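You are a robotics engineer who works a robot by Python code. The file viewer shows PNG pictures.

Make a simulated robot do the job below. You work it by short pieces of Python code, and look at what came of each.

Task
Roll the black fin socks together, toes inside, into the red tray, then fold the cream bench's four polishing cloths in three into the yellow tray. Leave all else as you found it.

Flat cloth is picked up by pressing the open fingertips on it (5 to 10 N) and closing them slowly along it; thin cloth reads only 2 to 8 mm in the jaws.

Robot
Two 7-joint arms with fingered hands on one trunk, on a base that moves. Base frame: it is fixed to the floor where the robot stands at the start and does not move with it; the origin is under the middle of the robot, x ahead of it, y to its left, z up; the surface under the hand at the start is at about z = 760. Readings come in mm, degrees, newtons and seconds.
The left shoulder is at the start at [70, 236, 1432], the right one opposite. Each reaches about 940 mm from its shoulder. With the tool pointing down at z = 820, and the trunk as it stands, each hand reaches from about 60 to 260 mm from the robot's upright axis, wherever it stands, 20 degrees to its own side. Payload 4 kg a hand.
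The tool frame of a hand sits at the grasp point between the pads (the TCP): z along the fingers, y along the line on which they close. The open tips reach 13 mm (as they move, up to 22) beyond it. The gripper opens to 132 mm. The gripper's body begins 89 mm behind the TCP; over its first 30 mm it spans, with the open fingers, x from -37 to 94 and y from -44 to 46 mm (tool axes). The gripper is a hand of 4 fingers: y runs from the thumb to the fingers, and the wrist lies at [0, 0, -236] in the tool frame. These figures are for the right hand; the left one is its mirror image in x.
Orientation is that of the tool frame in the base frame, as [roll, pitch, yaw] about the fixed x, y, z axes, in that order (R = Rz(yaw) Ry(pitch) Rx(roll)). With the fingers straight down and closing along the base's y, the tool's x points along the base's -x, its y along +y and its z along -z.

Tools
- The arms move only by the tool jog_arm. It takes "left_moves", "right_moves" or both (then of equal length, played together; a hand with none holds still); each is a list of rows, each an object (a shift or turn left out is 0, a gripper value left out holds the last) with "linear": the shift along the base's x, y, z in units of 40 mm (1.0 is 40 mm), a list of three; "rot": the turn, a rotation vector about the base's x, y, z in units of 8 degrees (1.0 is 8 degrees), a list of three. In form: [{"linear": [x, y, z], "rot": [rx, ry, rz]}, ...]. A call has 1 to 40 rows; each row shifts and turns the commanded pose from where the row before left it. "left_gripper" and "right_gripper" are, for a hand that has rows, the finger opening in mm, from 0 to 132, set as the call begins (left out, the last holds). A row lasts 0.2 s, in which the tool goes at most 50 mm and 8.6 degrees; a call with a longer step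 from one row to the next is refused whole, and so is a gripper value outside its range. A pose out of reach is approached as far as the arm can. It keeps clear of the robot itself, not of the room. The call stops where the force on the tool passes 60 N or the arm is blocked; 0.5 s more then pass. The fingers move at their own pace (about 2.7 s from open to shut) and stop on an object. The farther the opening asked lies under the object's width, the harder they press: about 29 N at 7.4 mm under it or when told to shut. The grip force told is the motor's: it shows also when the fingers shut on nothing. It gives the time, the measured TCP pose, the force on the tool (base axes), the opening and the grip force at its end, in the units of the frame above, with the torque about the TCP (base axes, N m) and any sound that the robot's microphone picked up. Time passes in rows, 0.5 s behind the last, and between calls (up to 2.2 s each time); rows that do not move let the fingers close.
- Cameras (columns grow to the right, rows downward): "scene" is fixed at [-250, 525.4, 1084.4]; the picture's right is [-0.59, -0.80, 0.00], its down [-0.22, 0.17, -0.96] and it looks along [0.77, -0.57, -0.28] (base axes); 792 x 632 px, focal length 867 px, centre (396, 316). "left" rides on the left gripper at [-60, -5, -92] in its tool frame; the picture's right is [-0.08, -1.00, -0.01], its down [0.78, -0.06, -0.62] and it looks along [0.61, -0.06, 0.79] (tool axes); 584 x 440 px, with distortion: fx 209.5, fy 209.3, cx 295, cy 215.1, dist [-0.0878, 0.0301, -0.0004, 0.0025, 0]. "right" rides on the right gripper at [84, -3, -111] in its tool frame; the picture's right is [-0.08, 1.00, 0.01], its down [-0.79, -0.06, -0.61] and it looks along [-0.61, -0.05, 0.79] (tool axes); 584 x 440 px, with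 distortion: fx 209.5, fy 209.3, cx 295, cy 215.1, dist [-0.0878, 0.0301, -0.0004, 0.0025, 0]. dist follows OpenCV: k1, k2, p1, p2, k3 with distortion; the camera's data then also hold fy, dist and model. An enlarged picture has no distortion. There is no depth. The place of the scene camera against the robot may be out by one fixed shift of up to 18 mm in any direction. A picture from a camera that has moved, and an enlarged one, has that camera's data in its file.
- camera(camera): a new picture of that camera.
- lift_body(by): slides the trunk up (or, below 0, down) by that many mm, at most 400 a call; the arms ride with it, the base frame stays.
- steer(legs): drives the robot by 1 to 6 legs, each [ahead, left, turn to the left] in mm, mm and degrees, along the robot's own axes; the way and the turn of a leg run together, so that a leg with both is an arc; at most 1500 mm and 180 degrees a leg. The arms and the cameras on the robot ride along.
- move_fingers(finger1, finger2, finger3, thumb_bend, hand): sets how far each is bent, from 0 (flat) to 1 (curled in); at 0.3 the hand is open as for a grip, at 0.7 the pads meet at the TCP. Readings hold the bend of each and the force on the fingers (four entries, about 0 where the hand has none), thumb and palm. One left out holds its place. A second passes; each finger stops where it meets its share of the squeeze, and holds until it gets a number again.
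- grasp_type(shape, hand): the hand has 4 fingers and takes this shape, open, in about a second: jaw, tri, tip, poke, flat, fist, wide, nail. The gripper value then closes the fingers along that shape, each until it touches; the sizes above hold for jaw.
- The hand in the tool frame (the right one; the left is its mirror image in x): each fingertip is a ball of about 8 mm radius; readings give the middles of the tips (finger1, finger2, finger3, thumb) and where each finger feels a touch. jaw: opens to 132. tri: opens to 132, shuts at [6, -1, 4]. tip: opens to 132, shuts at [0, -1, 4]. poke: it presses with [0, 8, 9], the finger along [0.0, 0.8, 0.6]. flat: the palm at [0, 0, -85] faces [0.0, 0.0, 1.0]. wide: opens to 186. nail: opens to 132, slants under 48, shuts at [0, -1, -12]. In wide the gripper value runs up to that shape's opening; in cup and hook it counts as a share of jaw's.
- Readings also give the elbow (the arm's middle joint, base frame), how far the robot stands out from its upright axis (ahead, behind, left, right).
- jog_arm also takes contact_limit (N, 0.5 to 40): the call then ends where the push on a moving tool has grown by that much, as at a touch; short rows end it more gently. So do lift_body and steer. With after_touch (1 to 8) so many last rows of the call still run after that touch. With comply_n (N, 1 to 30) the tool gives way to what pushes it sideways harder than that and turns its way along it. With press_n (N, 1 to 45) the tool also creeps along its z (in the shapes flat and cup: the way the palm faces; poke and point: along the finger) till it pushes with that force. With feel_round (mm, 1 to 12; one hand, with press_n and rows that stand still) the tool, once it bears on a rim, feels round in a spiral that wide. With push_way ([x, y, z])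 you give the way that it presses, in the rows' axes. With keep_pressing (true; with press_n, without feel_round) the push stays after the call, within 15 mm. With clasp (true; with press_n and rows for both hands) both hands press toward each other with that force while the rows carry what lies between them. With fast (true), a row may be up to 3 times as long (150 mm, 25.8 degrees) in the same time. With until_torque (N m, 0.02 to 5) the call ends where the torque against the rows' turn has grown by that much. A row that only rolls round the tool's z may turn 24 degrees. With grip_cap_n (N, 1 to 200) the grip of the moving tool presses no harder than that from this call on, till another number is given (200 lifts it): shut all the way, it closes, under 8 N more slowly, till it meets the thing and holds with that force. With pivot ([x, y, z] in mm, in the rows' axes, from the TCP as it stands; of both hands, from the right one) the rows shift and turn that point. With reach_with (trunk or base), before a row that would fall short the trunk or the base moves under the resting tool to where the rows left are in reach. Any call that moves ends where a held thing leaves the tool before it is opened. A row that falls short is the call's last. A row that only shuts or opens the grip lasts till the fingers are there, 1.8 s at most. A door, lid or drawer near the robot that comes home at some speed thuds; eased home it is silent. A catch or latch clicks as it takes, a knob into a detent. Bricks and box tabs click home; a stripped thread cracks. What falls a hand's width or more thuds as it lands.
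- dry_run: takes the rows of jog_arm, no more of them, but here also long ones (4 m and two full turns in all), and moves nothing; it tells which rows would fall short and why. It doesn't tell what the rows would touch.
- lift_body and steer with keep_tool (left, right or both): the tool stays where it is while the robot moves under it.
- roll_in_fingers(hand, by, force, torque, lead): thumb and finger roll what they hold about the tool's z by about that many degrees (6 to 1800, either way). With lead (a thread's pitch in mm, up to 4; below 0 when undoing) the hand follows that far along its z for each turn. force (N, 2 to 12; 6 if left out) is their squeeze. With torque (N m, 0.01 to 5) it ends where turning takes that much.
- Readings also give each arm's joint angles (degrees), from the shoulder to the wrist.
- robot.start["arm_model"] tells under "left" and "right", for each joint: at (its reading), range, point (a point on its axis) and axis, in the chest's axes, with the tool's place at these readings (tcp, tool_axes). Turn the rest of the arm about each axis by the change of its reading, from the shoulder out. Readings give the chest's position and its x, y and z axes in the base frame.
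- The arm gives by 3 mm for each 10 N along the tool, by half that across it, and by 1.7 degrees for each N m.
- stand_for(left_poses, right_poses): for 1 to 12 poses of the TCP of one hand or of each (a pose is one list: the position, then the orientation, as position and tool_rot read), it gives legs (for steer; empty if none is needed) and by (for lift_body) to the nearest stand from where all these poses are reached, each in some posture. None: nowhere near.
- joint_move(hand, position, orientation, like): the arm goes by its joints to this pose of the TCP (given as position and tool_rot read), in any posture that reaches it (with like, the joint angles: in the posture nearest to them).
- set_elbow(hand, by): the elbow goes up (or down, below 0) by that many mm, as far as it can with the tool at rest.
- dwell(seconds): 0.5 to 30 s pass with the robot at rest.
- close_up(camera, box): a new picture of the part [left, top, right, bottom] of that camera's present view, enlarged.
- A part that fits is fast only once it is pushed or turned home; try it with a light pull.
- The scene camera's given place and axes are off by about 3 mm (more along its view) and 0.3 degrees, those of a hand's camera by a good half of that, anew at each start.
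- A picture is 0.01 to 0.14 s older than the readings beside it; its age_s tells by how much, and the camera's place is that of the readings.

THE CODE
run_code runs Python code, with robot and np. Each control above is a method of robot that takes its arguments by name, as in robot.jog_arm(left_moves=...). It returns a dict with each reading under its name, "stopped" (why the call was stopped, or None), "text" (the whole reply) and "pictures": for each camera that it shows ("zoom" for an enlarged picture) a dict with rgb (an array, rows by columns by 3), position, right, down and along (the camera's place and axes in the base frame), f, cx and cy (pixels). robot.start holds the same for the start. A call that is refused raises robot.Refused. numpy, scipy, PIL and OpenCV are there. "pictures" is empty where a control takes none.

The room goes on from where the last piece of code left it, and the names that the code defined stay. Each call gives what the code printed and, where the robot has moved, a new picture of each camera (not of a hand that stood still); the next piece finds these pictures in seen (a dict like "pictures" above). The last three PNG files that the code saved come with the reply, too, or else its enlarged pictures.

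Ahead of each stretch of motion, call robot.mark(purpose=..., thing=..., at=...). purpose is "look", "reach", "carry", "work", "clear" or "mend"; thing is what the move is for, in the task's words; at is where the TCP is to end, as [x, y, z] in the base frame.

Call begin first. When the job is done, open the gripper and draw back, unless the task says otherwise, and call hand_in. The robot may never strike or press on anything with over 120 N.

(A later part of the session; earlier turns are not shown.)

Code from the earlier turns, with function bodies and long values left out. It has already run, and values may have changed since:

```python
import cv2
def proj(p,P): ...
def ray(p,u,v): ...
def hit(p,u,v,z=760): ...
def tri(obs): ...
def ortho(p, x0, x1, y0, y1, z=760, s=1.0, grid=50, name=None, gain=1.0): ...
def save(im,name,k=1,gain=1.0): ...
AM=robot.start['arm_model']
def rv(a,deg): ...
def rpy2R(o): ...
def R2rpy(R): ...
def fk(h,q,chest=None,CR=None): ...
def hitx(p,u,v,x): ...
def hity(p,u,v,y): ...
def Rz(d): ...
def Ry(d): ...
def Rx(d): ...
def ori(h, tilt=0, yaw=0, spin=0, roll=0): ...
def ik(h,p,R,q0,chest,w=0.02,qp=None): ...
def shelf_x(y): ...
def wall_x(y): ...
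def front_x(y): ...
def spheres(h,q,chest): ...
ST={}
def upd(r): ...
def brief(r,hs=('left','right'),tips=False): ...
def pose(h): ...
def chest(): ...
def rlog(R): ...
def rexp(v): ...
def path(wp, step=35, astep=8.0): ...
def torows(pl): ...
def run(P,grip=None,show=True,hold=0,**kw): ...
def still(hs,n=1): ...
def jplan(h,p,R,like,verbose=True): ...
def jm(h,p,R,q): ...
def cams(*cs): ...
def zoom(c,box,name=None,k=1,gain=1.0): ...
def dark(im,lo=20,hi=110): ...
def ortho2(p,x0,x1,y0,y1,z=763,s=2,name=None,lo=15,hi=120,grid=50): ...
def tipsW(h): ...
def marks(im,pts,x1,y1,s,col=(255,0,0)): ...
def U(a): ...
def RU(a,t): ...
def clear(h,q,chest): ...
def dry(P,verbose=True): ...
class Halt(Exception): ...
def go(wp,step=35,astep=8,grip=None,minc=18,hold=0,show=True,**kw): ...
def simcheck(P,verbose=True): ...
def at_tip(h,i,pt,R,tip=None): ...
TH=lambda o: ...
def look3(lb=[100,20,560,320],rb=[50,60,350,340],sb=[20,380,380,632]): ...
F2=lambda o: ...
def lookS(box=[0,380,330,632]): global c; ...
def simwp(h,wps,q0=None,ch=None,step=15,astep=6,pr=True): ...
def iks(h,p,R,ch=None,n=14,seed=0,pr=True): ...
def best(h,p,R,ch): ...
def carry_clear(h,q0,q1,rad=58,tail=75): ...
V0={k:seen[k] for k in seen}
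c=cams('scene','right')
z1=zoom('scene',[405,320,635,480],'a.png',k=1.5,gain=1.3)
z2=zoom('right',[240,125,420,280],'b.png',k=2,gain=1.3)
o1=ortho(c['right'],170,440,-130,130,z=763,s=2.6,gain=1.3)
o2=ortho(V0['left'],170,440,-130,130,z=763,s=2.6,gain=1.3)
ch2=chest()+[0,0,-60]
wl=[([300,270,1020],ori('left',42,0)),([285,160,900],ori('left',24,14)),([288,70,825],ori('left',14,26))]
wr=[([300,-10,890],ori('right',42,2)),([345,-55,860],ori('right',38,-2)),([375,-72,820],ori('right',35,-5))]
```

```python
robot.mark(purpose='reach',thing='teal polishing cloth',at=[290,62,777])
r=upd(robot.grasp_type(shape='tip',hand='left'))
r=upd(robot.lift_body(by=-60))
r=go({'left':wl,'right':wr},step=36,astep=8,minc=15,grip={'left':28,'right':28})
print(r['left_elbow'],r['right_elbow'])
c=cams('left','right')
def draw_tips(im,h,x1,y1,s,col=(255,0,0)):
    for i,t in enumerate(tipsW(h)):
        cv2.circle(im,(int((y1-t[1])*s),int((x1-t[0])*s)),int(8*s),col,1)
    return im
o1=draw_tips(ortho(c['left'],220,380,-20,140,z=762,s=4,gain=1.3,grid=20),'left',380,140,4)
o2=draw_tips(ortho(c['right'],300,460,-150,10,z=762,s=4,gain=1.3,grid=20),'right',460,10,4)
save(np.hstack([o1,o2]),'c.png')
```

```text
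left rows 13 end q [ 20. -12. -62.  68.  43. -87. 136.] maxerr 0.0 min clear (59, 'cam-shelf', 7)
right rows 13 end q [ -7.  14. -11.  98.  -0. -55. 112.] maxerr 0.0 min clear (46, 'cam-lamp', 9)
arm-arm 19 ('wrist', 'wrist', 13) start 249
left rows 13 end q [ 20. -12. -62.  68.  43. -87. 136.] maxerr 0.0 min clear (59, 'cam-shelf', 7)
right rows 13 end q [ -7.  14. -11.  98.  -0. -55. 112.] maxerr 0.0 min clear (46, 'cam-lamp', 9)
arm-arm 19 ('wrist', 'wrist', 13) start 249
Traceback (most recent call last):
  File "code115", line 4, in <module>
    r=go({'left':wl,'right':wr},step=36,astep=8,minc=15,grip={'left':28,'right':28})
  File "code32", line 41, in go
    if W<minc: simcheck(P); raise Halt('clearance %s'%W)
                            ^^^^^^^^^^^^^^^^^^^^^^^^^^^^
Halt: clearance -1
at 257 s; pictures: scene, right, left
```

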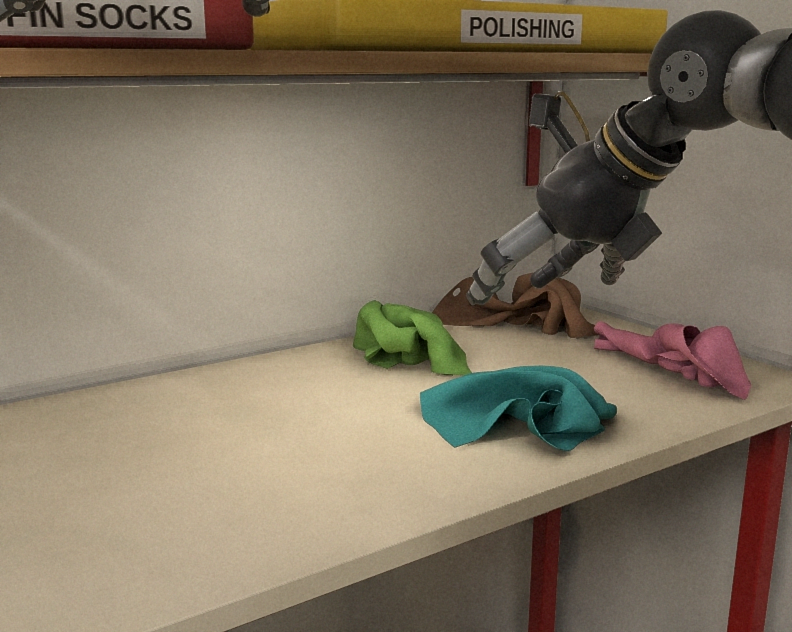

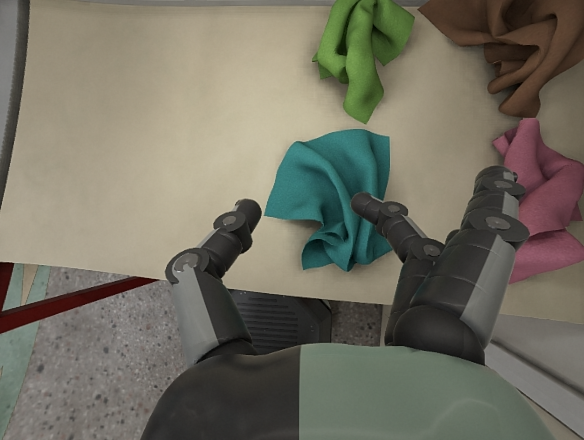

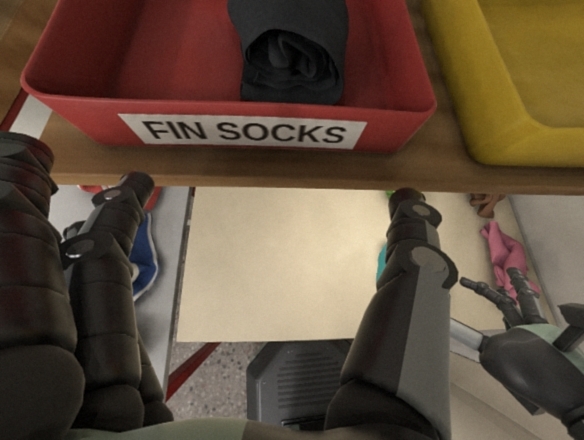

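```python
wl=[([295,270,1020],ori('left',38,0)),([280,160,900],ori('left',18,14)),([290,66,825],ori('left',6,27))]
wr=[([300,-10,890],ori('right',42,4)),([345,-55,860],ori('right',38,6)),([376,-74,820],ori('right',35,6))]
r=go({'left':wl,'right':wr},step=36,astep=8,minc=15,grip={'left':28,'right':28})
print(r['left_elbow'],r['right_elbow'])
c=cams('left','right')
def draw_tips(im,h,x1,y1,s,col=(255,0,0)):
    for i,t in enumerate(tipsW(h)):
        cv2.circle(im,(int((y1-t[1])*s),int((x1-t[0])*s)),int(8*s),col,1)
    return im
o1=draw_tips(ortho(c['left'],220,380,-20,140,z=762,s=4,gain=1.3,grid=20),'left',380,140,4)
o2=draw_tips(ortho(c['right'],300,460,-150,10,z=762,s=4,gain=1.3,grid=20),'right',460,10,4)
save(np.hstack([o1,o2]),'c.png')
```

```text
left rows 13 end q [ 18. -18. -51.  64.  47. -87. 124.] maxerr 0.0 min clear (54, 'cam-shelf', 7)
right rows 13 end q [ -6.  18.  -7.  97. -19. -51. 117.] maxerr 0.0 min clear (46, 'cam-lamp', 9)
left hand would fall short: row 12, 13 (row 12: the arm would meet the robot's body; short by 20.0 mm and 3.0 degrees; the last pose is in reach with the trunk moved by -50.0 mm; with reach_with the robot looks for a place from which the rows are in reach)
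Traceback (most recent call last):
  File "code116", line 3, in <module>
    r=go({'left':wl,'right':wr},step=36,astep=8,minc=15,grip={'left':28,'right':28})
  File "code32", line 42, in go
    if not dry(P): raise Halt('reach')
                   ^^^^^^^^^^^^^^^^^^^
Halt: reach
at 257 s; pictures: scene
```

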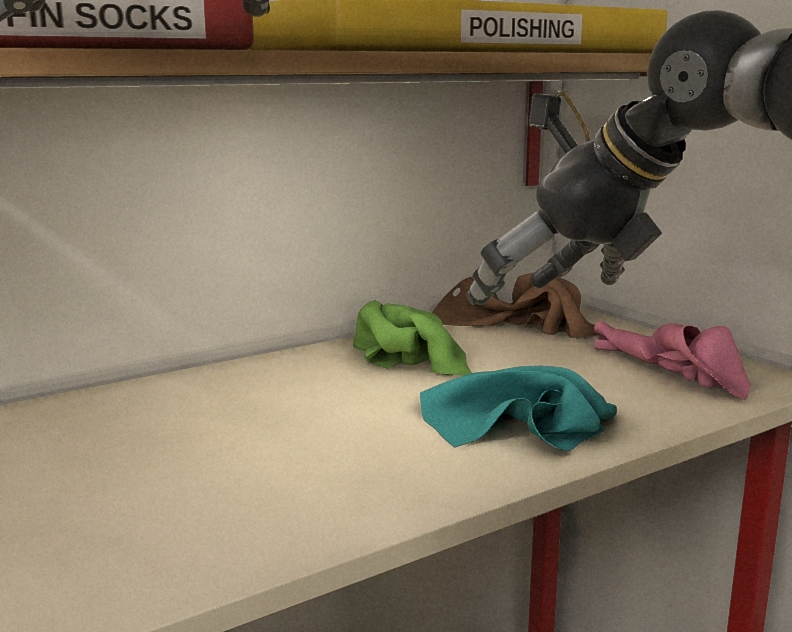

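```python
for h in ('left','right'): AM[h]['range'][1][0]=-10.0
r=upd(robot.steer(legs=[[0,-62,0]])); print(r.get('stopped'),r['robot x, y, heading'],r['right_elbow'])
wl=[([295,210,1020],ori('left',38,0)),([280,140,900],ori('left',18,14)),([290,66,825],ori('left',6,27))]
wr=[([305,-55,890],ori('right',42,5)),([345,-65,860],ori('right',38,6)),([376,-74,820],ori('right',35,6))]
simwp('left',wl,step=30); simwp('right',wr,step=30)
r=go({'left':wl,'right':wr},step=36,astep=8,minc=15,grip={'left':28,'right':28})
print(r['left_elbow'],r['right_elbow'])
c=cams('left','right')
def draw_tips(im,h,x1,y1,s,col=(255,0,0)):
    for i,t in enumerate(tipsW(h)):
        cv2.circle(im,(int((y1-t[1])*s),int((x1-t[0])*s)),int(8*s),col,1)
    return im
o1=draw_tips(ortho(c['left'],220,380,-20,140,z=762,s=4,gain=1.3,grid=20),'left',380,140,4)
o2=draw_tips(ortho(c['right'],300,460,-150,10,z=762,s=4,gain=1.3,grid=20),'right',460,10,4)
save(np.hstack([o1,o2]),'c.png')
```

```text
None [-168.6, 117.9, -0.3] [-200.0, -230.1, 1079.0]
[ 295.  210. 1020.] q [ 42.  38. -91. 131.  51. -95. 130.] err 0.0 (77, 'cam-shelf') aa 196 elbow [  97.  541. 1177.]
[280. 140. 900.] q [  24.   14.  -72.  103.   58. -101.  117.] err 0.0 (52, 'cam-shelf') aa 100 elbow [  50.  409. 1084.]
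[290.  66. 825.] q [ 16.  -9. -51.  75.  50. -91. 118.] err 0.0 (55, 'wrist-shelf') aa 25 elbow [  12.  274. 1073.]
[305. -55. 890.] q [-18.  20. -24. 119.  14. -55. 103.] err 0.0 (41, 'fore-rwall') aa 255 elbow [-175. -224. 1070.]
[345. -65. 860.] q [-12.  15. -17. 109.  -0. -57. 108.] err 0.0 (46, 'cam-lamp') aa 257 elbow [-139. -201. 1057.]
[376. -74. 820.] q [ -6.  13. -14.  98.  -5. -54. 109.] err 0.0 (57, 'cam-lamp') aa 268 elbow [-103. -186. 1052.]
left rows 11 end q [ 16.  -9. -51.  75.  50. -91. 118.] maxerr 0.0 min clear (53, 'cam-shelf', 7)
right rows 11 end q [ -6.  13. -15.  98.  -6. -54. 109.] maxerr 0.0 min clear (40, 'fore-rwall', 1)
left p [289.7, 68.3, 824.5] o [-179.8, 6.1, -152.9] F [-0.5, 0.0, 0.2] open 28.7 g 0.0 q [14.4, -6.1, -48.9, 79.3, 30.6, -91.9, 135.4] ff [0.0, 0.1, 0.0, 0.0, 0.0, 0.0]
right p [376.0, -74.8, 819.4] o [179.8, -34.9, 6.1] F [-0.1, 0.1, 0.1] open 27.6 g 0.1 q [-5.5, 13.6, -15.0, 98.1, -5.8, -54.5, 109.8] ff [0.0, 0.1, 0.1, 0.0, 0.0, 0.0]
t 262.7 chest [-168.0, 118.3, 1393.3] base [-168.6, 118.2, -0.2]
[4.2, 294.1, 1066.8] [-104.0, -190.2, 1053.1]
at 263 s; pictures: scene, right, left, c.png
```

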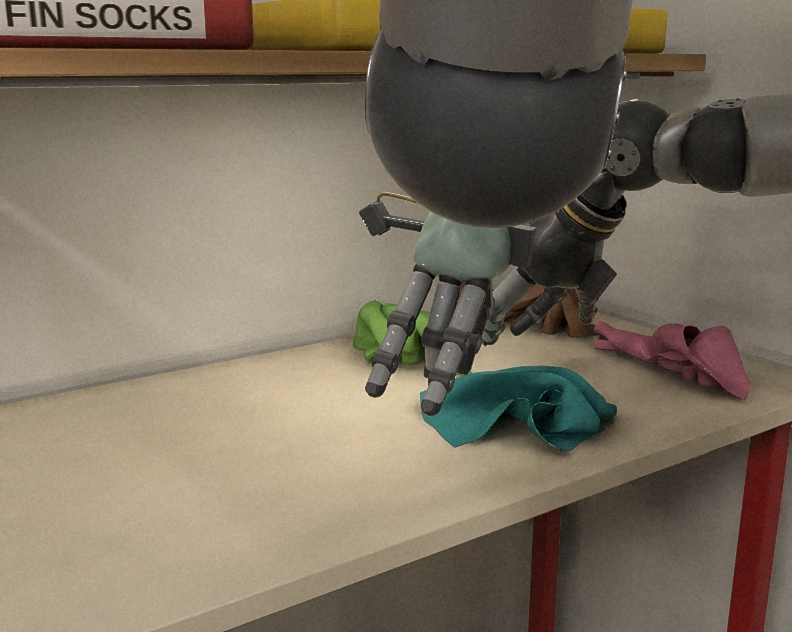

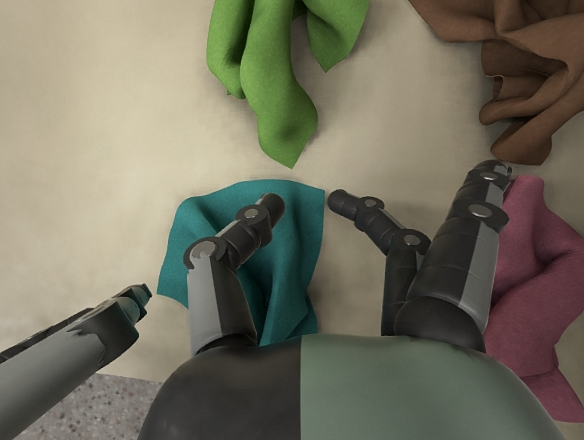

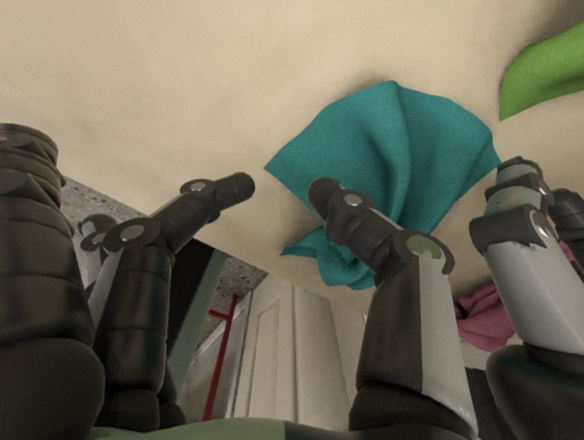

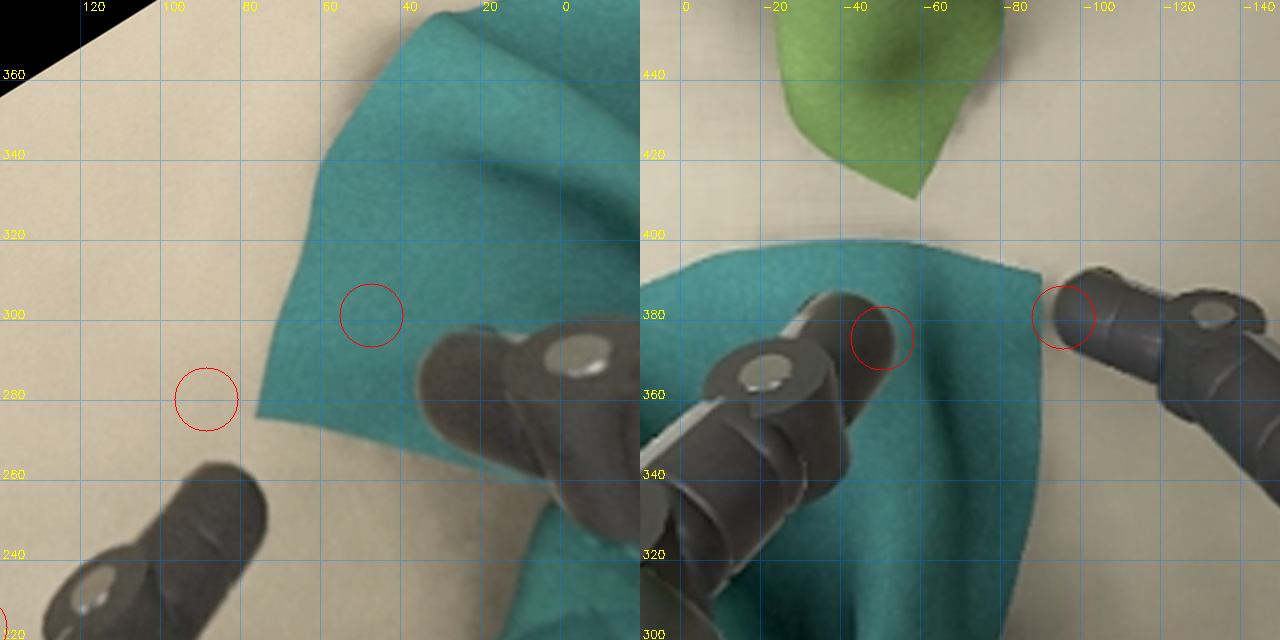

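```python
def pinch(hs,n=7,F=7,cap=8,dz=-3,nd=2,ns=4):
    rows={h+'_moves':[{'linear':[0,0,dz/40]}]*nd+[{'linear':[0,0,0]}]*ns for h in hs}
    r=upd(robot.jog_arm(**rows,press_n=F,push_way=[0,0,-1]))
    for h in hs: print(h,'pressed',r[h+'_position'],r[h+'_wrist_force'],'tipz',tipsW(h)[:,2].round(),r.get(h+'_finger forces'))
    g={h+'_gripper':0 for h in hs}
    r=upd(robot.jog_arm(**still(hs,n),**g,press_n=F,push_way=[0,0,-1],grip_cap_n=cap)); brief(r,hs)
    return r
robot.mark(purpose='reach',thing='teal polishing cloth',at=[290,57,774])
r=go({'left':[([290.5,57,781],ori('left',6,27))],'right':[([379,-68,783],ori('right',34,2,0,-1))]},step=15,minc=15)
r=pinch(['left','right'])
c=cams('left','right')
z=zoom('left',[180,110,420,290]); z2=zoom('right',[190,110,430,290]); save(np.hstack([z['rgb'],z2['rgb']]),'c.png',k=1.2,gain=1.3)
```

```text
left rows 3 end q [ 14.  -9. -46.  70.  21. -84. 143.] maxerr 0.0 min clear (59, 'wrist-shelf', 1)
right rows 3 end q [ -3.  13. -21.  90.   4. -52. 109.] maxerr 0.0 min clear (68, 'palm-bench', 3)
arm-arm 29 ('wrist', 'wrist', 3) start 55
left p [290.6, 56.9, 780.9] o [179.5, 5.9, -153.0] F [-0.3, 0.1, 0.2] open 28.7 g 0.1 q [15.3, -6.8, -44.4, 71.1, -1.2, -85.2, 162.8] ff [0.0, 0.1, 0.0, 0.0, 0.0, 0.0]
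right p [378.9, -67.9, 783.8] o [179.3, -34.1, 2.6] F [0.3, 0.3, 0.3] open 27.6 g 0.0 q [-3.3, 12.3, -20.0, 90.8, 3.3, -51.3, 108.3] ff [0.0, 0.0, 0.1, 0.1, 0.0, 0.0]
t 264.9 chest [-167.9, 118.3, 1393.4] base [-168.6, 118.2, -0.2]
left pressed [290.8, 56.4, 772.9] [0.0, 1.4, 6.9] tipz [788. 768. 780. 769.] [0.1, 2.4, 0.0, 0.1, 0.5, 0.1]
right pressed [378.9, -66.0, 777.2] [-2.3, -0.4, 8.8] tipz [799. 774. 776. 773.] [0.1, 0.0, 0.0, 0.0, 8.6, 0.0]
left p [290.7, 56.5, 773.9] o [179.8, 6.0, -153.0] F [-1.2, 0.7, 7.0] open 0.0 g 7.8 q [15.4, -7.0, -44.4, 69.4, -0.7, -83.6, 162.4] ff [0.0, 0.0, 0.0, 0.0, 0.0, 0.0]
right p [379.3, -65.9, 777.9] o [178.9, -34.4, 2.9] F [-0.4, 0.4, 7.1] open 0.0 g 8.1 q [-2.9, 12.0, -20.7, 89.3, 4.5, -50.2, 107.6] ff [0.1, 0.0, 2.0, 0.1, 0.0, 0.1]
t 269.6 chest [-169.5, 118.3, 1393.5] base [-168.6, 118.2, -0.2]
at 270 s; pictures: scene, right, left, c.png
```

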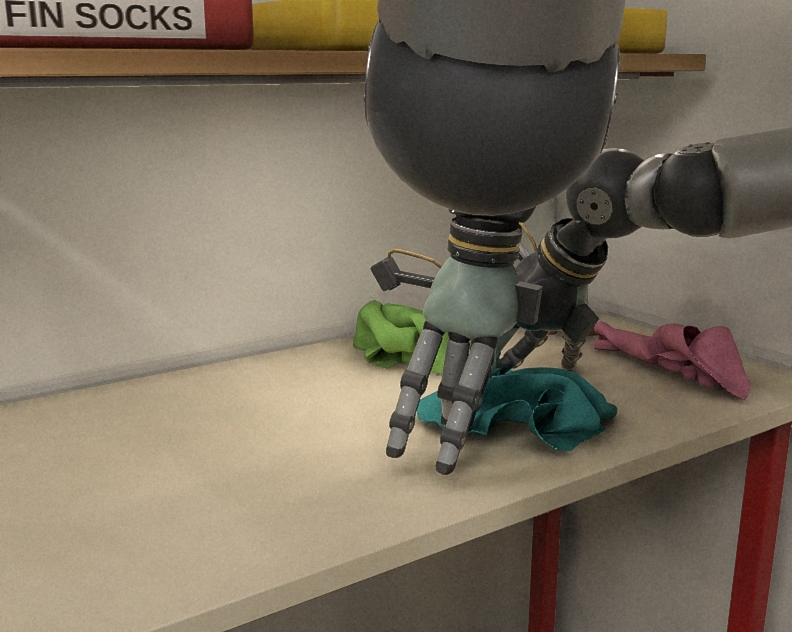

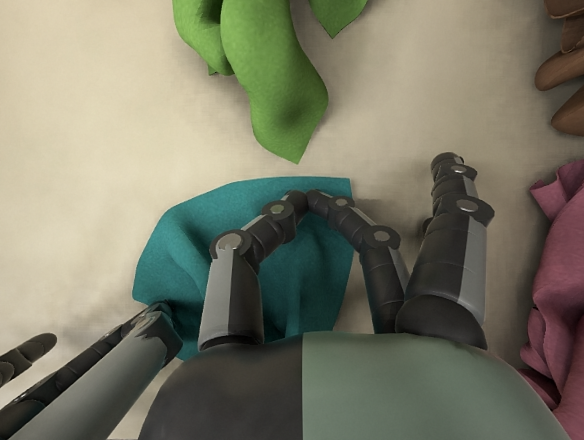

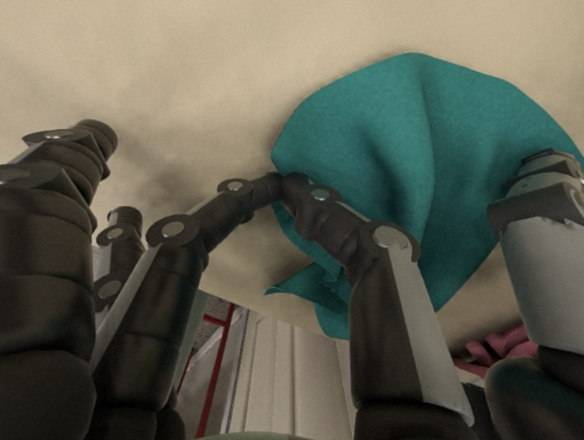

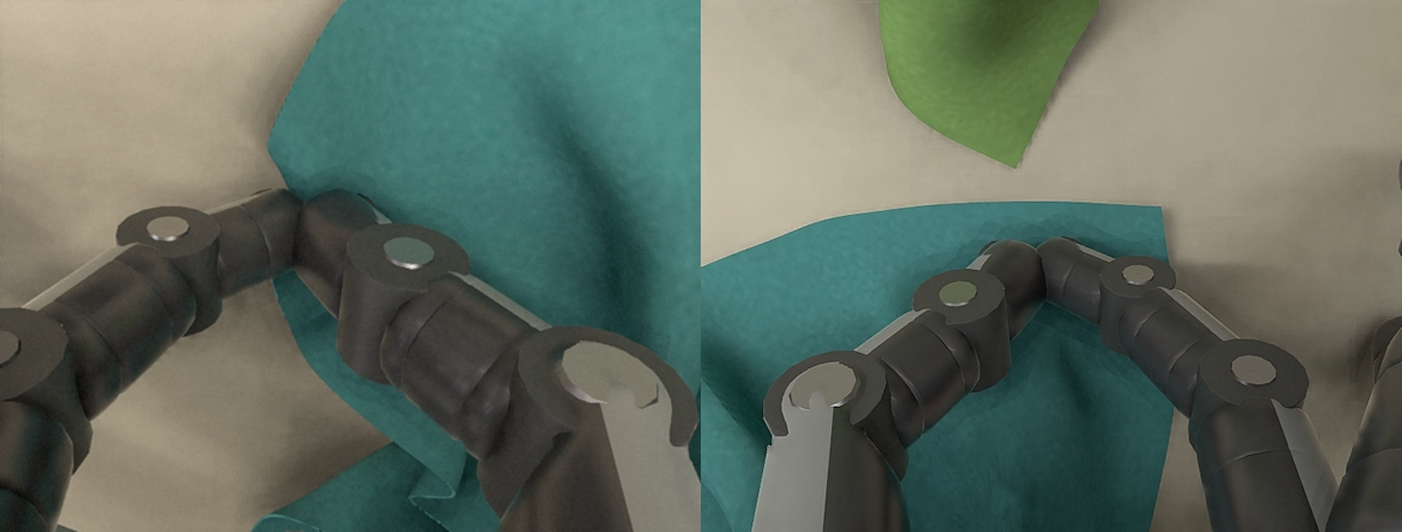

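```python
z=zoom('right',[110,240,230,380],'a.png',k=1.6,gain=1.4)
z=zoom('scene',[400,350,560,478],'b.png',k=1.3,gain=1.3)
z=zoom('left',[220,130,350,310],'c.png',k=1.6,gain=1.4)
brief(ST,tips=True); print({k:ST[k] for k in ST if 'touch' in k or 'torque' in k})
```

```text
left p [290.7, 56.5, 773.9] o [179.8, 6.0, -153.0] F [-1.2, 0.7, 7.0] open 0.0 g 7.8 q [15.4, -7.0, -44.4, 69.4, -0.7, -83.6, 162.4] ff [0.0, 0.0, 0.0, 0.0, 0.0, 0.0]
   tips [[-23.5, 84.2, 1.2], [0.3, 5.3, 6.4], [22.4, 88.0, -1.0], [0.1, -6.9, 4.1]] [0.21, 0.71, 0.16, 0.7] tip
right p [379.3, -65.9, 777.9] o [178.9, -34.4, 2.9] F [-0.4, 0.4, 7.1] open 0.0 g 8.1 q [-2.9, 12.0, -20.7, 89.3, 4.5, -50.2, 107.6] ff [0.1, 0.0, 2.0, 0.1, 0.0, 0.1]
   tips [[23.5, 83.2, 1.6], [-0.2, 4.8, 6.1], [-23.4, 89.0, -3.3], [0.1, -7.0, 3.9]] [0.21, 0.71, 0.16, 0.7] tip
t 269.6 chest [-169.5, 118.3, 1393.5] base [-168.6, 118.2, -0.2]
{'left_ft_torque': [0.02, -0.04, -0.01], 'right_ft_torque': [-0.23, 0.02, -0.06], 'right_touch': [None, None, [-26.4, 89.2, 3.2], None], 'left_touch': [None, [4.7, 21.4, 14.9], None, [6.3, -26.4, 15.3]]}
at 270 s; pictures: a.png, b.png, c.png
```

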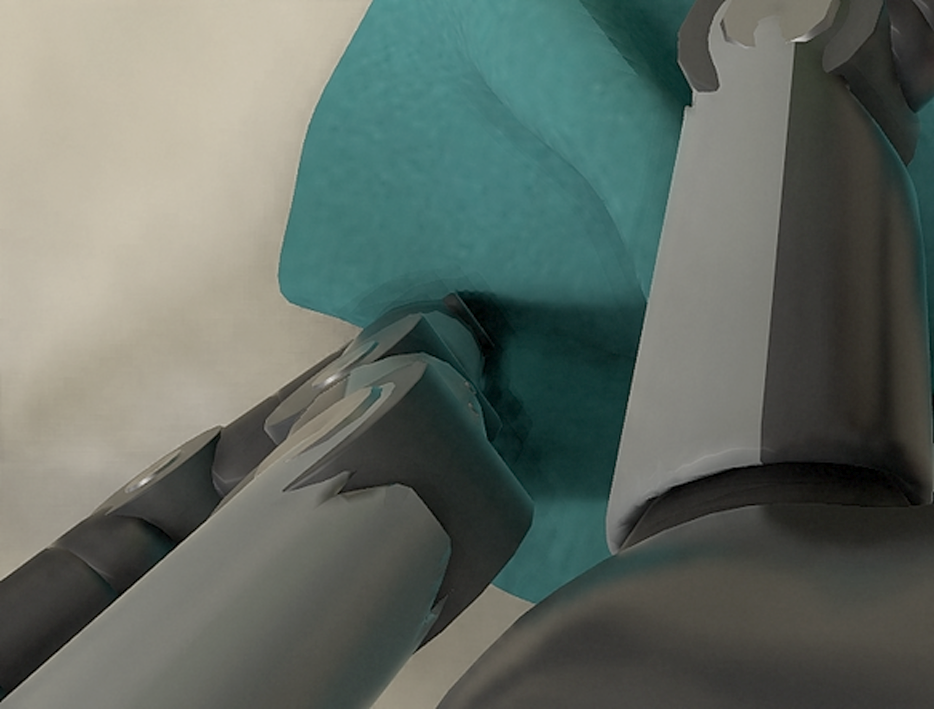

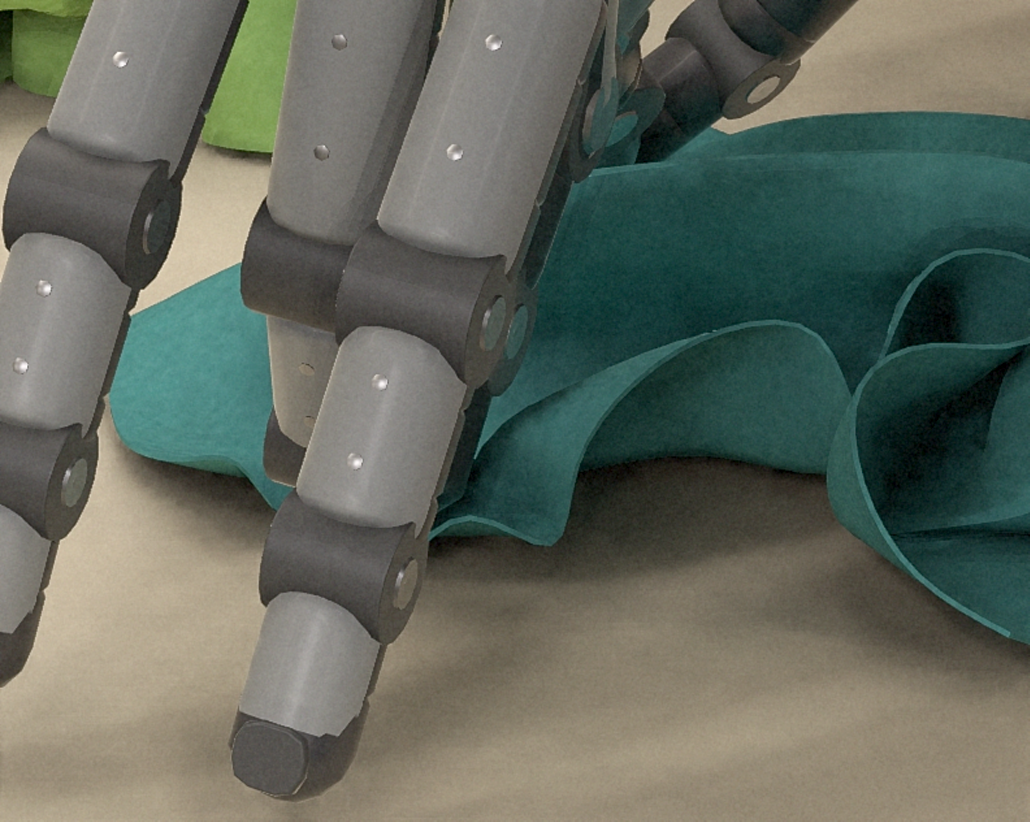

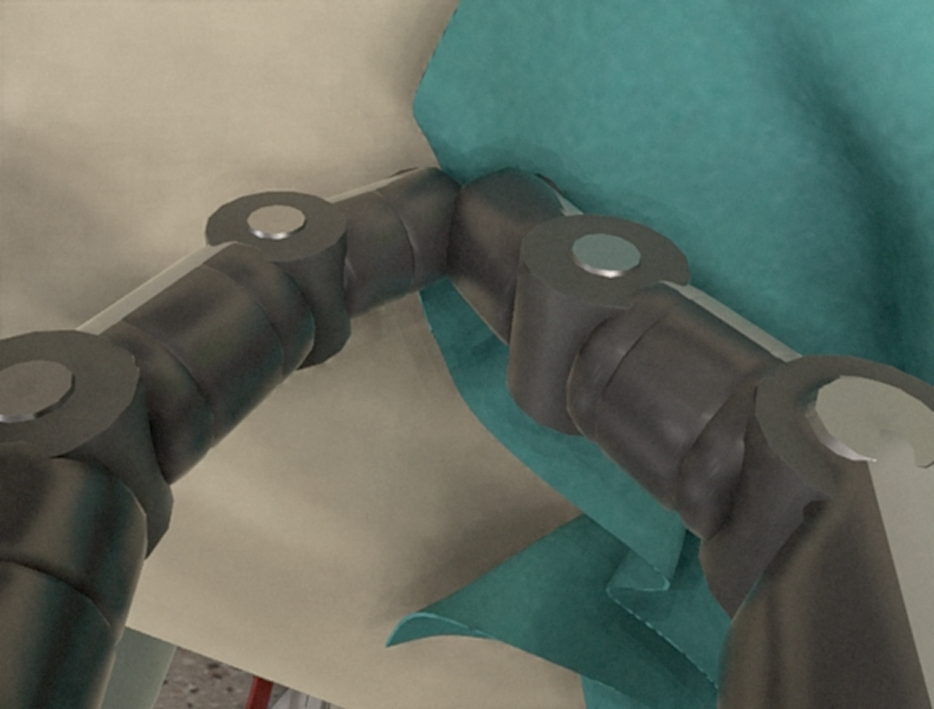

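```python
robot.mark(purpose='mend',thing='teal polishing cloth',at=[296,50,774])
r=go({'left':[([291,60,802],ori('left',6,27))],'right':[([377,-68,804],ori('right',34,2,0,1))]},step=15,minc=15,show=False)
r=upd(robot.jog_arm(**still(['left','right'],3),left_gripper=46,right_gripper=46)); brief(r)
def lookP(pl,pr,w=80,s=4,z=762):
    global c
    c=cams('left','right'); ims=[]
    for h,p in (('left',pl),('right',pr)):
        if p is None: continue
        ims.append(draw_tips(ortho(c[h],p[0]-w,p[0]+w,p[1]-w,p[1]+w,z=z,s=s,gain=1.3,grid=20),h,p[0]+w,p[1]+w,s))
    save(np.hstack(ims),'c.png')
lookP((300,60),(380,-70))
z=zoom('scene',[400,330,630,490],'b.png',k=1.3,gain=1.3)
```

```text
left p [291.5, 60.5, 799.9] o [179.7, 5.9, -153.0] F [-0.2, 0.1, 0.0] open 45.5 g 0.1 q [14.4, -6.6, -44.9, 75.1, 8.1, -88.2, 154.1] ff [0.0, 0.0, 0.1, 0.0, 0.0, 0.0]
right p [376.4, -69.5, 800.7] o [-179.1, -33.8, 1.4] F [-0.1, 0.3, 0.2] open 44.9 g 0.1 q [-4.6, 11.6, -17.0, 94.5, 0.6, -54.0, 108.7] ff [0.0, 0.0, 0.0, 0.0, 0.1, 0.0]
t 272.2 chest [-167.7, 118.1, 1393.4] base [-168.6, 118.2, -0.2]
at 272 s; pictures: scene, right, left, c.png, b.png
```

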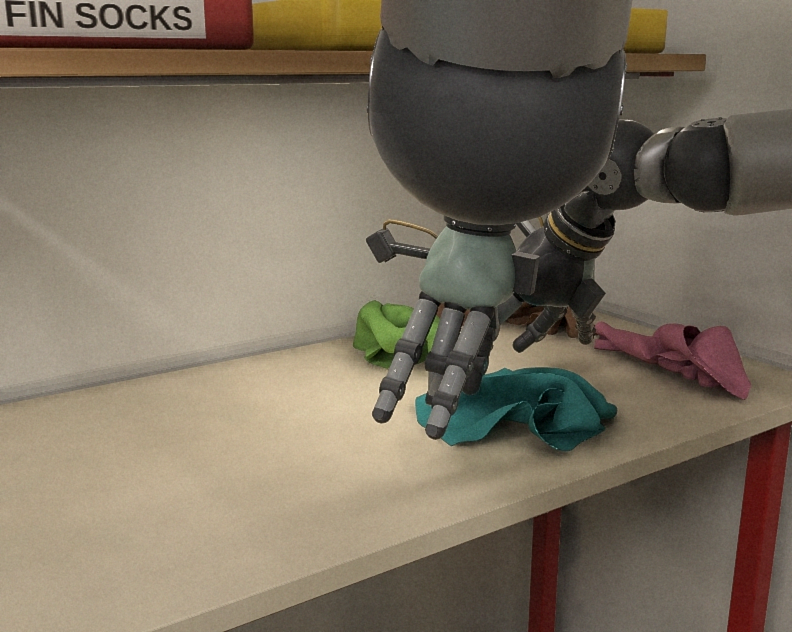

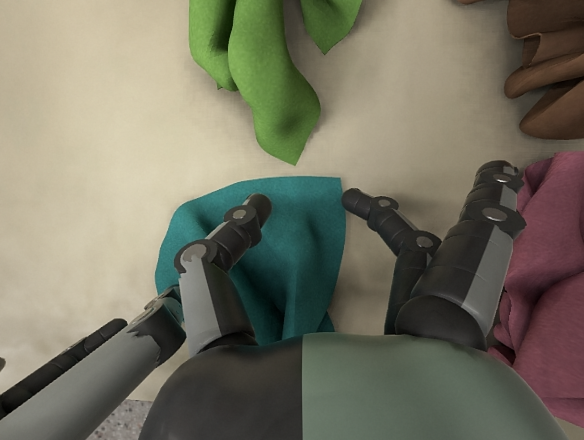

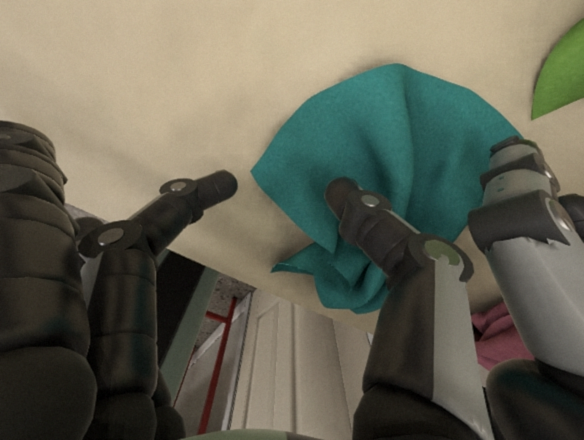

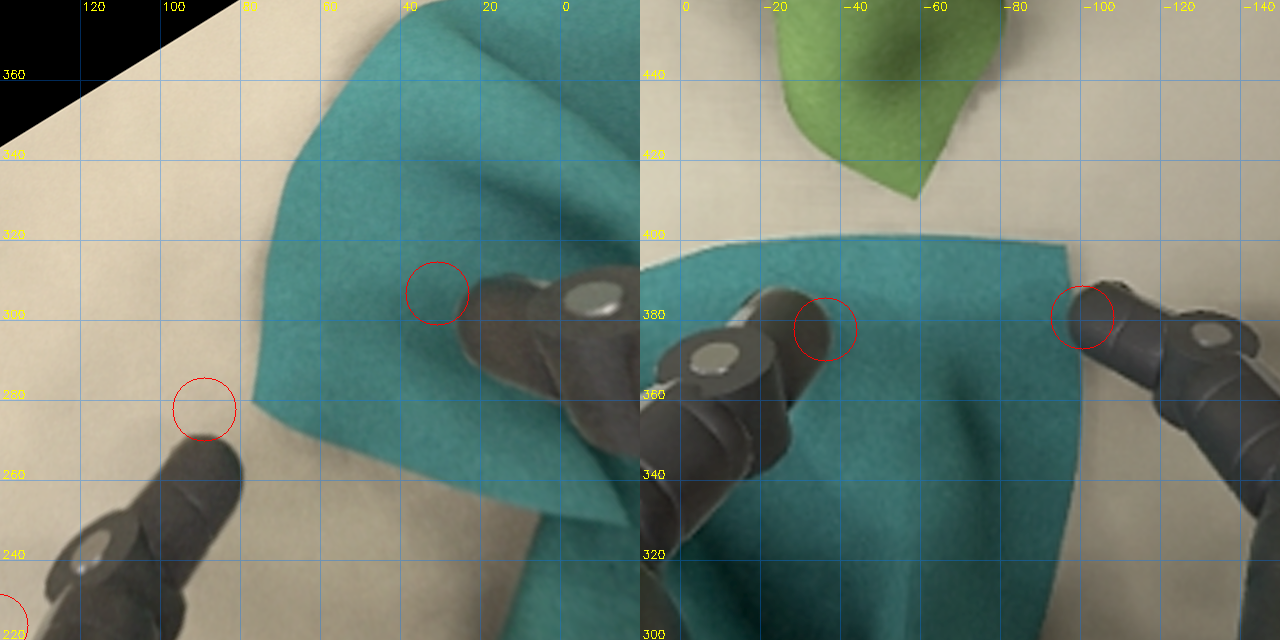

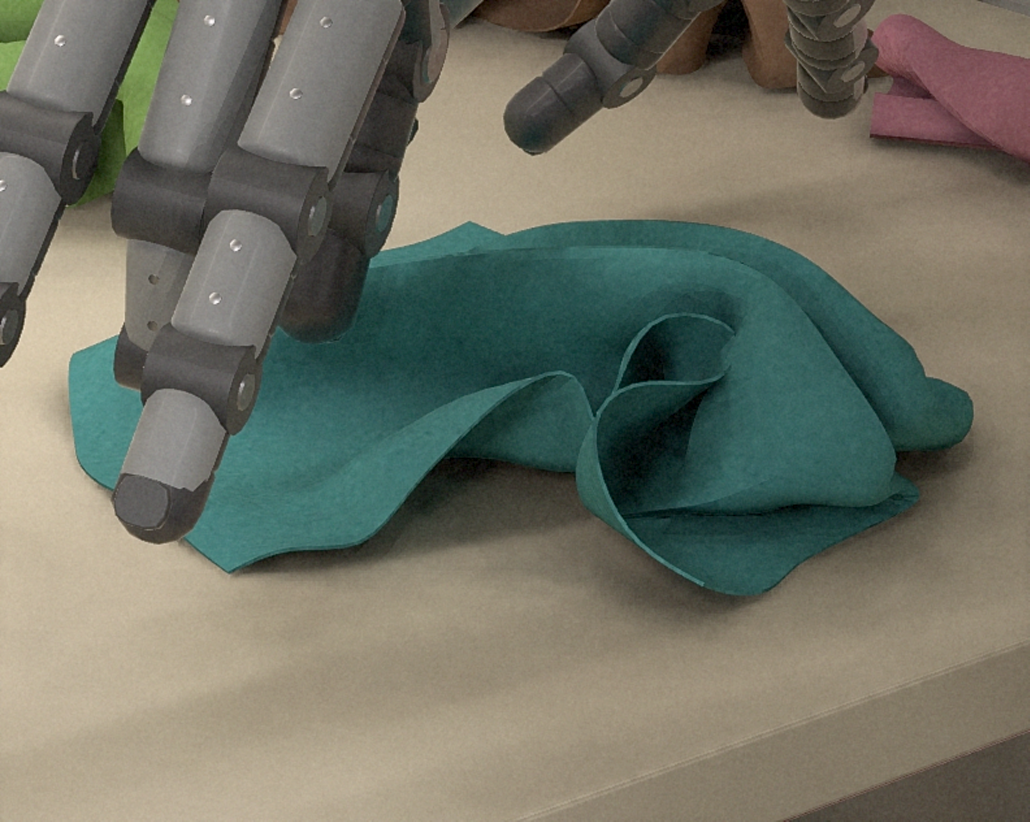

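```python
def split(h,t0):
    # where the load acts along the closing line, mm from the TCP toward the finger (+) or thumb (-)
    p,R=pose(h); y=R[:,1].copy(); y[2]=0; y/=np.linalg.norm(y); ax=np.cross(y,[0,0,1.])
    F=ST[h+'_wrist_force'][2]; tq=np.array(ST[h+'_ft_torque'])-t0
    return 1000*float(tq@ax)/max(F,1.0),ax
def press(hs,F=7,dz=-3,nd=2,ns=4,tries=2,tol=0.55):
    t0={h:np.array(ST[h+'_ft_torque']) for h in hs}
    rows={h+'_moves':[{'linear':[0,0,dz/40]}]*nd+[{'linear':[0,0,0]}]*ns for h in hs}
    for k in range(tries+1):
        r=upd(robot.jog_arm(**rows,press_n=F,push_way=[0,0,-1])); rows={}; need=False
        for h in hs:
            s,ax=split(h,t0[h]); half=ST[h+'_opening']/2+9
            print(h,'pressed',r[h+'_position'],r[h+'_wrist_force'],'tipz',tipsW(h)[:,2].round(1),r.get(h+'_finger forces'),'split',round(s,1),'of',round(half))
            d=0.0
            if abs(s)>tol*half and r[h+'_wrist_force'][2]>3: d=np.sign(s)*(1.2 if abs(s)>0.85*half else 0.6); need=True
            rows[h+'_moves']=[{'linear':[0,0,0],'rot':[float(v) for v in ax*d/8]}]+[{'linear':[0,0,0]}]*2
        if not need: break
    return r
def shut(hs,n=8,F=7,cap=8):
    r=upd(robot.jog_arm(**still(hs,n),**{h+'_gripper':0 for h in hs},press_n=F,push_way=[0,0,-1],grip_cap_n=cap)); brief(r,hs); return r
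robot.mark(purpose='reach',thing='teal polishing cloth',at=[385,-61,776])
r=go({'right':[([384,-60,783],ori('right',25,2,0,0.5))]},step=15,minc=15)
r=press(['right'])
```

```text
right rows 2 end q [  1.   7. -15.  87.  -4. -62. 109.] maxerr 0.0 min clear (64, 'wrist-shelf', 2)
arm-arm 27 ('wrist', 'wrist', 2) start 38
right p [384.4, -59.0, 782.6] o [-179.3, -25.1, 1.4] F [-0.1, -0.5, 0.3] open 44.9 g 0.0 q [1.3, 7.6, -15.0, 87.7, -4.0, -62.2, 108.9] ff [0.1, 0.0, 0.0, 0.0, 0.0, 0.0]
t 273.1 chest [-167.2, 118.3, 1393.3] base [-168.6, 118.2, -0.2]
right pressed [384.1, -59.2, 777.1] [-1.1, -0.2, 6.9] tipz [796.5 772.2 777.7 773.6] [0.1, 5.8, 0.1, 0.0, 0.8, 0.1] split 41.6 of 32
right pressed [384.4, -58.9, 777.4] [-2.4, 0.0, 6.7] tipz [798.  772.2 779.5 773.4] [0.0, 2.9, 0.0, 0.0, 4.1, 0.0] split 3.0 of 32
at 275 s; pictures: scene, right
```

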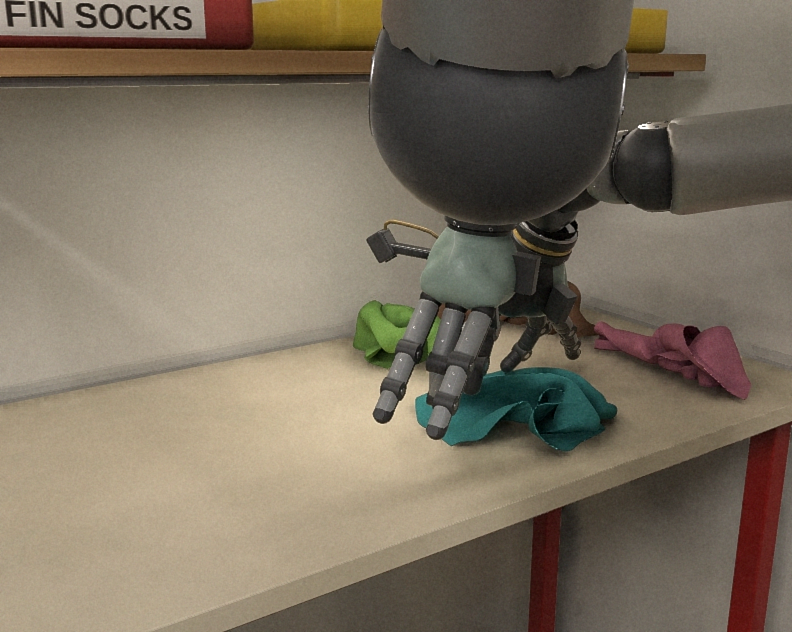

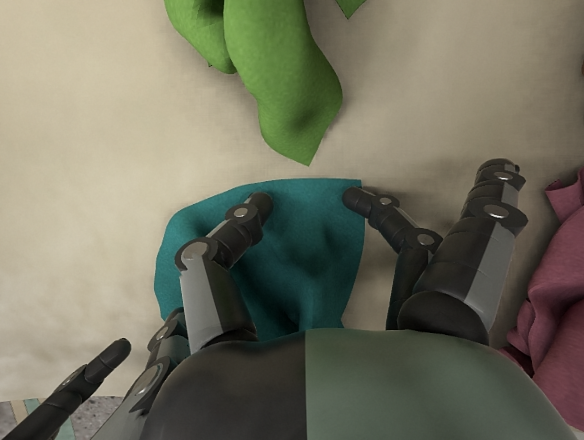

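```python
print(R2rpy(pose('right')[1]))
r=shut(['right'],n=9)
z=zoom('right',[190,110,430,290],'c.png',k=1.6,gain=1.3)
```

```text
[179.8 -24.8   1.8]
right p [385.3, -57.3, 778.0] o [-179.9, -25.0, 1.7] F [0.0, 3.0, 7.3] open 0.0 g 0.1 q [2.0, 7.6, -16.1, 86.2, -2.7, -61.7, 108.5] ff [0.1, 0.0, 0.1, 0.1, 7.8, 0.0]
t 277.7 chest [-168.8, 119.0, 1393.5] base [-168.6, 118.2, -0.2]
at 278 s; pictures: scene, right, c.png
```

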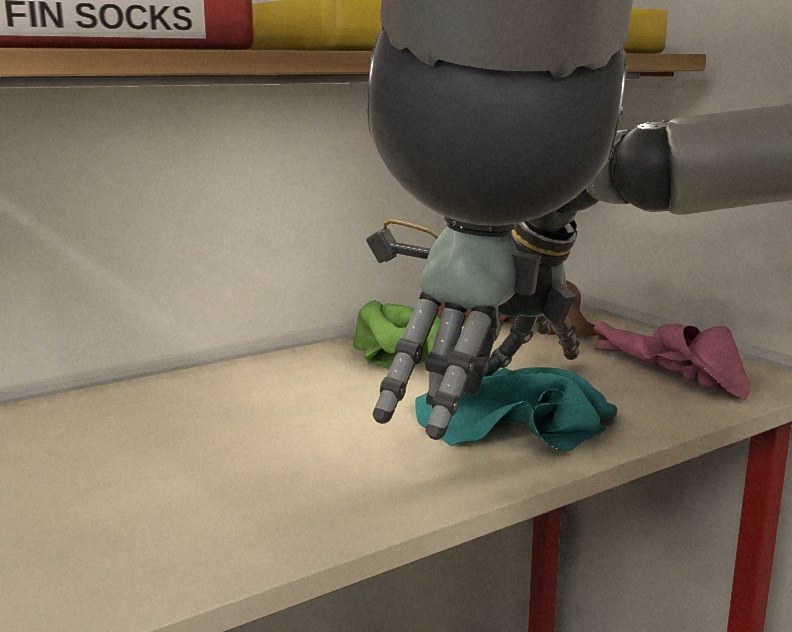

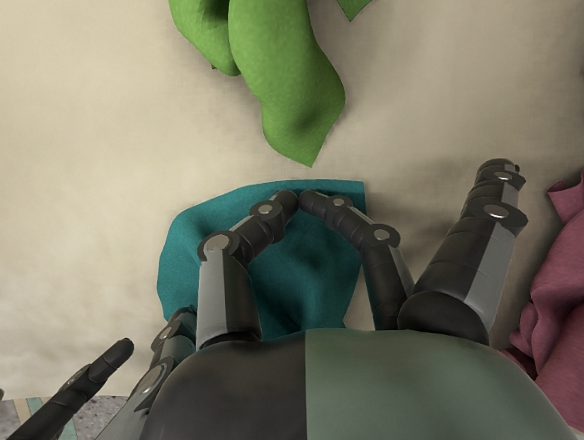

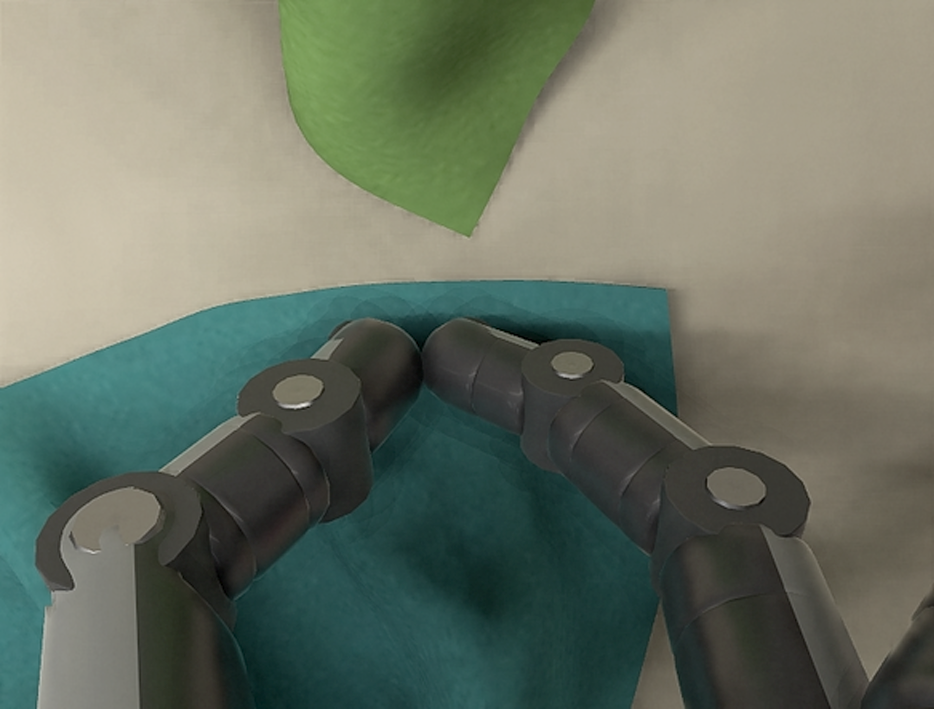

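```python
robot.mark(purpose='mend',thing='teal polishing cloth',at=[383,-50,777])
R=ori('right',28,4,0,-0.3)
r=go({'right':[([384,-57,797],R)]},step=20,minc=15,show=False)
r=go({'right':[([383,-54,797],R),([382,-52,795],R),([382,-51,795],R),([382,-50,794],R),([382,-50,793],R),([382,-50,791],R),([382,-50,784],R)]},step=20,minc=15,show=False,grip={'right':64})
r=press(['right'])
ims=[zoom('right',[190,110,430,290])['rgb']]
for o in (50,36,22):
    r=upd(robot.jog_arm(**still(['right'],2),right_gripper=o,press_n=7,push_way=[0,0,-1],grip_cap_n=4))
    print(o,r['right_position'],r['right_wrist_force'],r['right_opening'],r['right_finger forces'],r['right_touch'],r['clock'])
    ims.append(zoom('right',[190,110,430,290])['rgb'])
save(np.vstack([np.hstack(ims[:2]),np.hstack(ims[2:])]),'c.png',k=1.2,gain=1.3)
```

```text
right rows 1 end q [ -0.   9. -16.  91.  -3. -61. 108.] maxerr 0.0 min clear (67, 'wrist-shelf', 1)
arm-arm 23 ('wrist', 'wrist', 1) start 26
Traceback (most recent call last):
  File "code123", line 3, in <module>
    r=go({'right':[([384,-57,797],R)]},step=20,minc=15,show=False)
  File "code32", line 41, in go
    if W<minc: simcheck(P); raise Halt('clearance %s'%W)
                            ^^^^^^^^^^^^^^^^^^^^^^^^^^^^
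Halt: clearance -1
at 278 s; pictures: none, as the robot has not moved
```

```python
r=go({'right':[([384,-57,797],R)],'left':[([291,84,806],None)]},step=25,minc=15,show=False)
r=go({'right':[([383,-54,797],R),([382,-52,795],R),([382,-51,795],R),([382,-50,794],R),([382,-50,793],R),([382,-50,791],R),([382,-50,784],R)]},step=20,minc=15,show=False,grip={'right':64})
r=press(['right'])
ims=[zoom('right',[190,110,430,290])['rgb']]
for o in (50,36,22):
    r=upd(robot.jog_arm(**still(['right'],2),right_gripper=o,press_n=7,push_way=[0,0,-1],grip_cap_n=4))
    print(o,r['right_position'],r['right_wrist_force'],r['right_opening'],r['right_finger forces'],r['right_touch'],r['clock'])
    ims.append(zoom('right',[190,110,430,290])['rgb'])
save(np.vstack([np.hstack(ims[:2]),np.hstack(ims[2:])]),'c.png',k=1.2,gain=1.3)
```

```text
right pressed [382.7, -49.8, 776.9] [0.2, -0.2, 5.8] tipz [798.5 773.2 775.4 773.8] [0.0, 3.9, 0.0, 0.1, 1.8, 0.1] split 5.0 of 41
50 [382.7, -49.6, 776.8] [-0.3, 0.6, 6.6] 58.2 [0.0, 2.5, 0.0, 0.1, 4.1, 0.0] [None, [-5.0, 38.0, 14.4], None, [-6.4, -43.3, 14.2]] 283.3
36 [382.9, -48.3, 777.4] [-0.2, -0.4, 1.8] 35.0 [0.0, 0.1, 1.7, 0.1, 0.0, 0.0] [None, None, [-26.0, 89.8, 3.0], None] 284.7
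22 [384.3, -47.2, 777.4] [-0.8, -0.5, 2.9] 21.8 [0.0, 0.1, 0.0, 0.0, 2.9, 0.0] [None, None, None, [-5.6, -22.7, 15.7]] 286.8
at 287 s; pictures: scene, right, left, c.png
```

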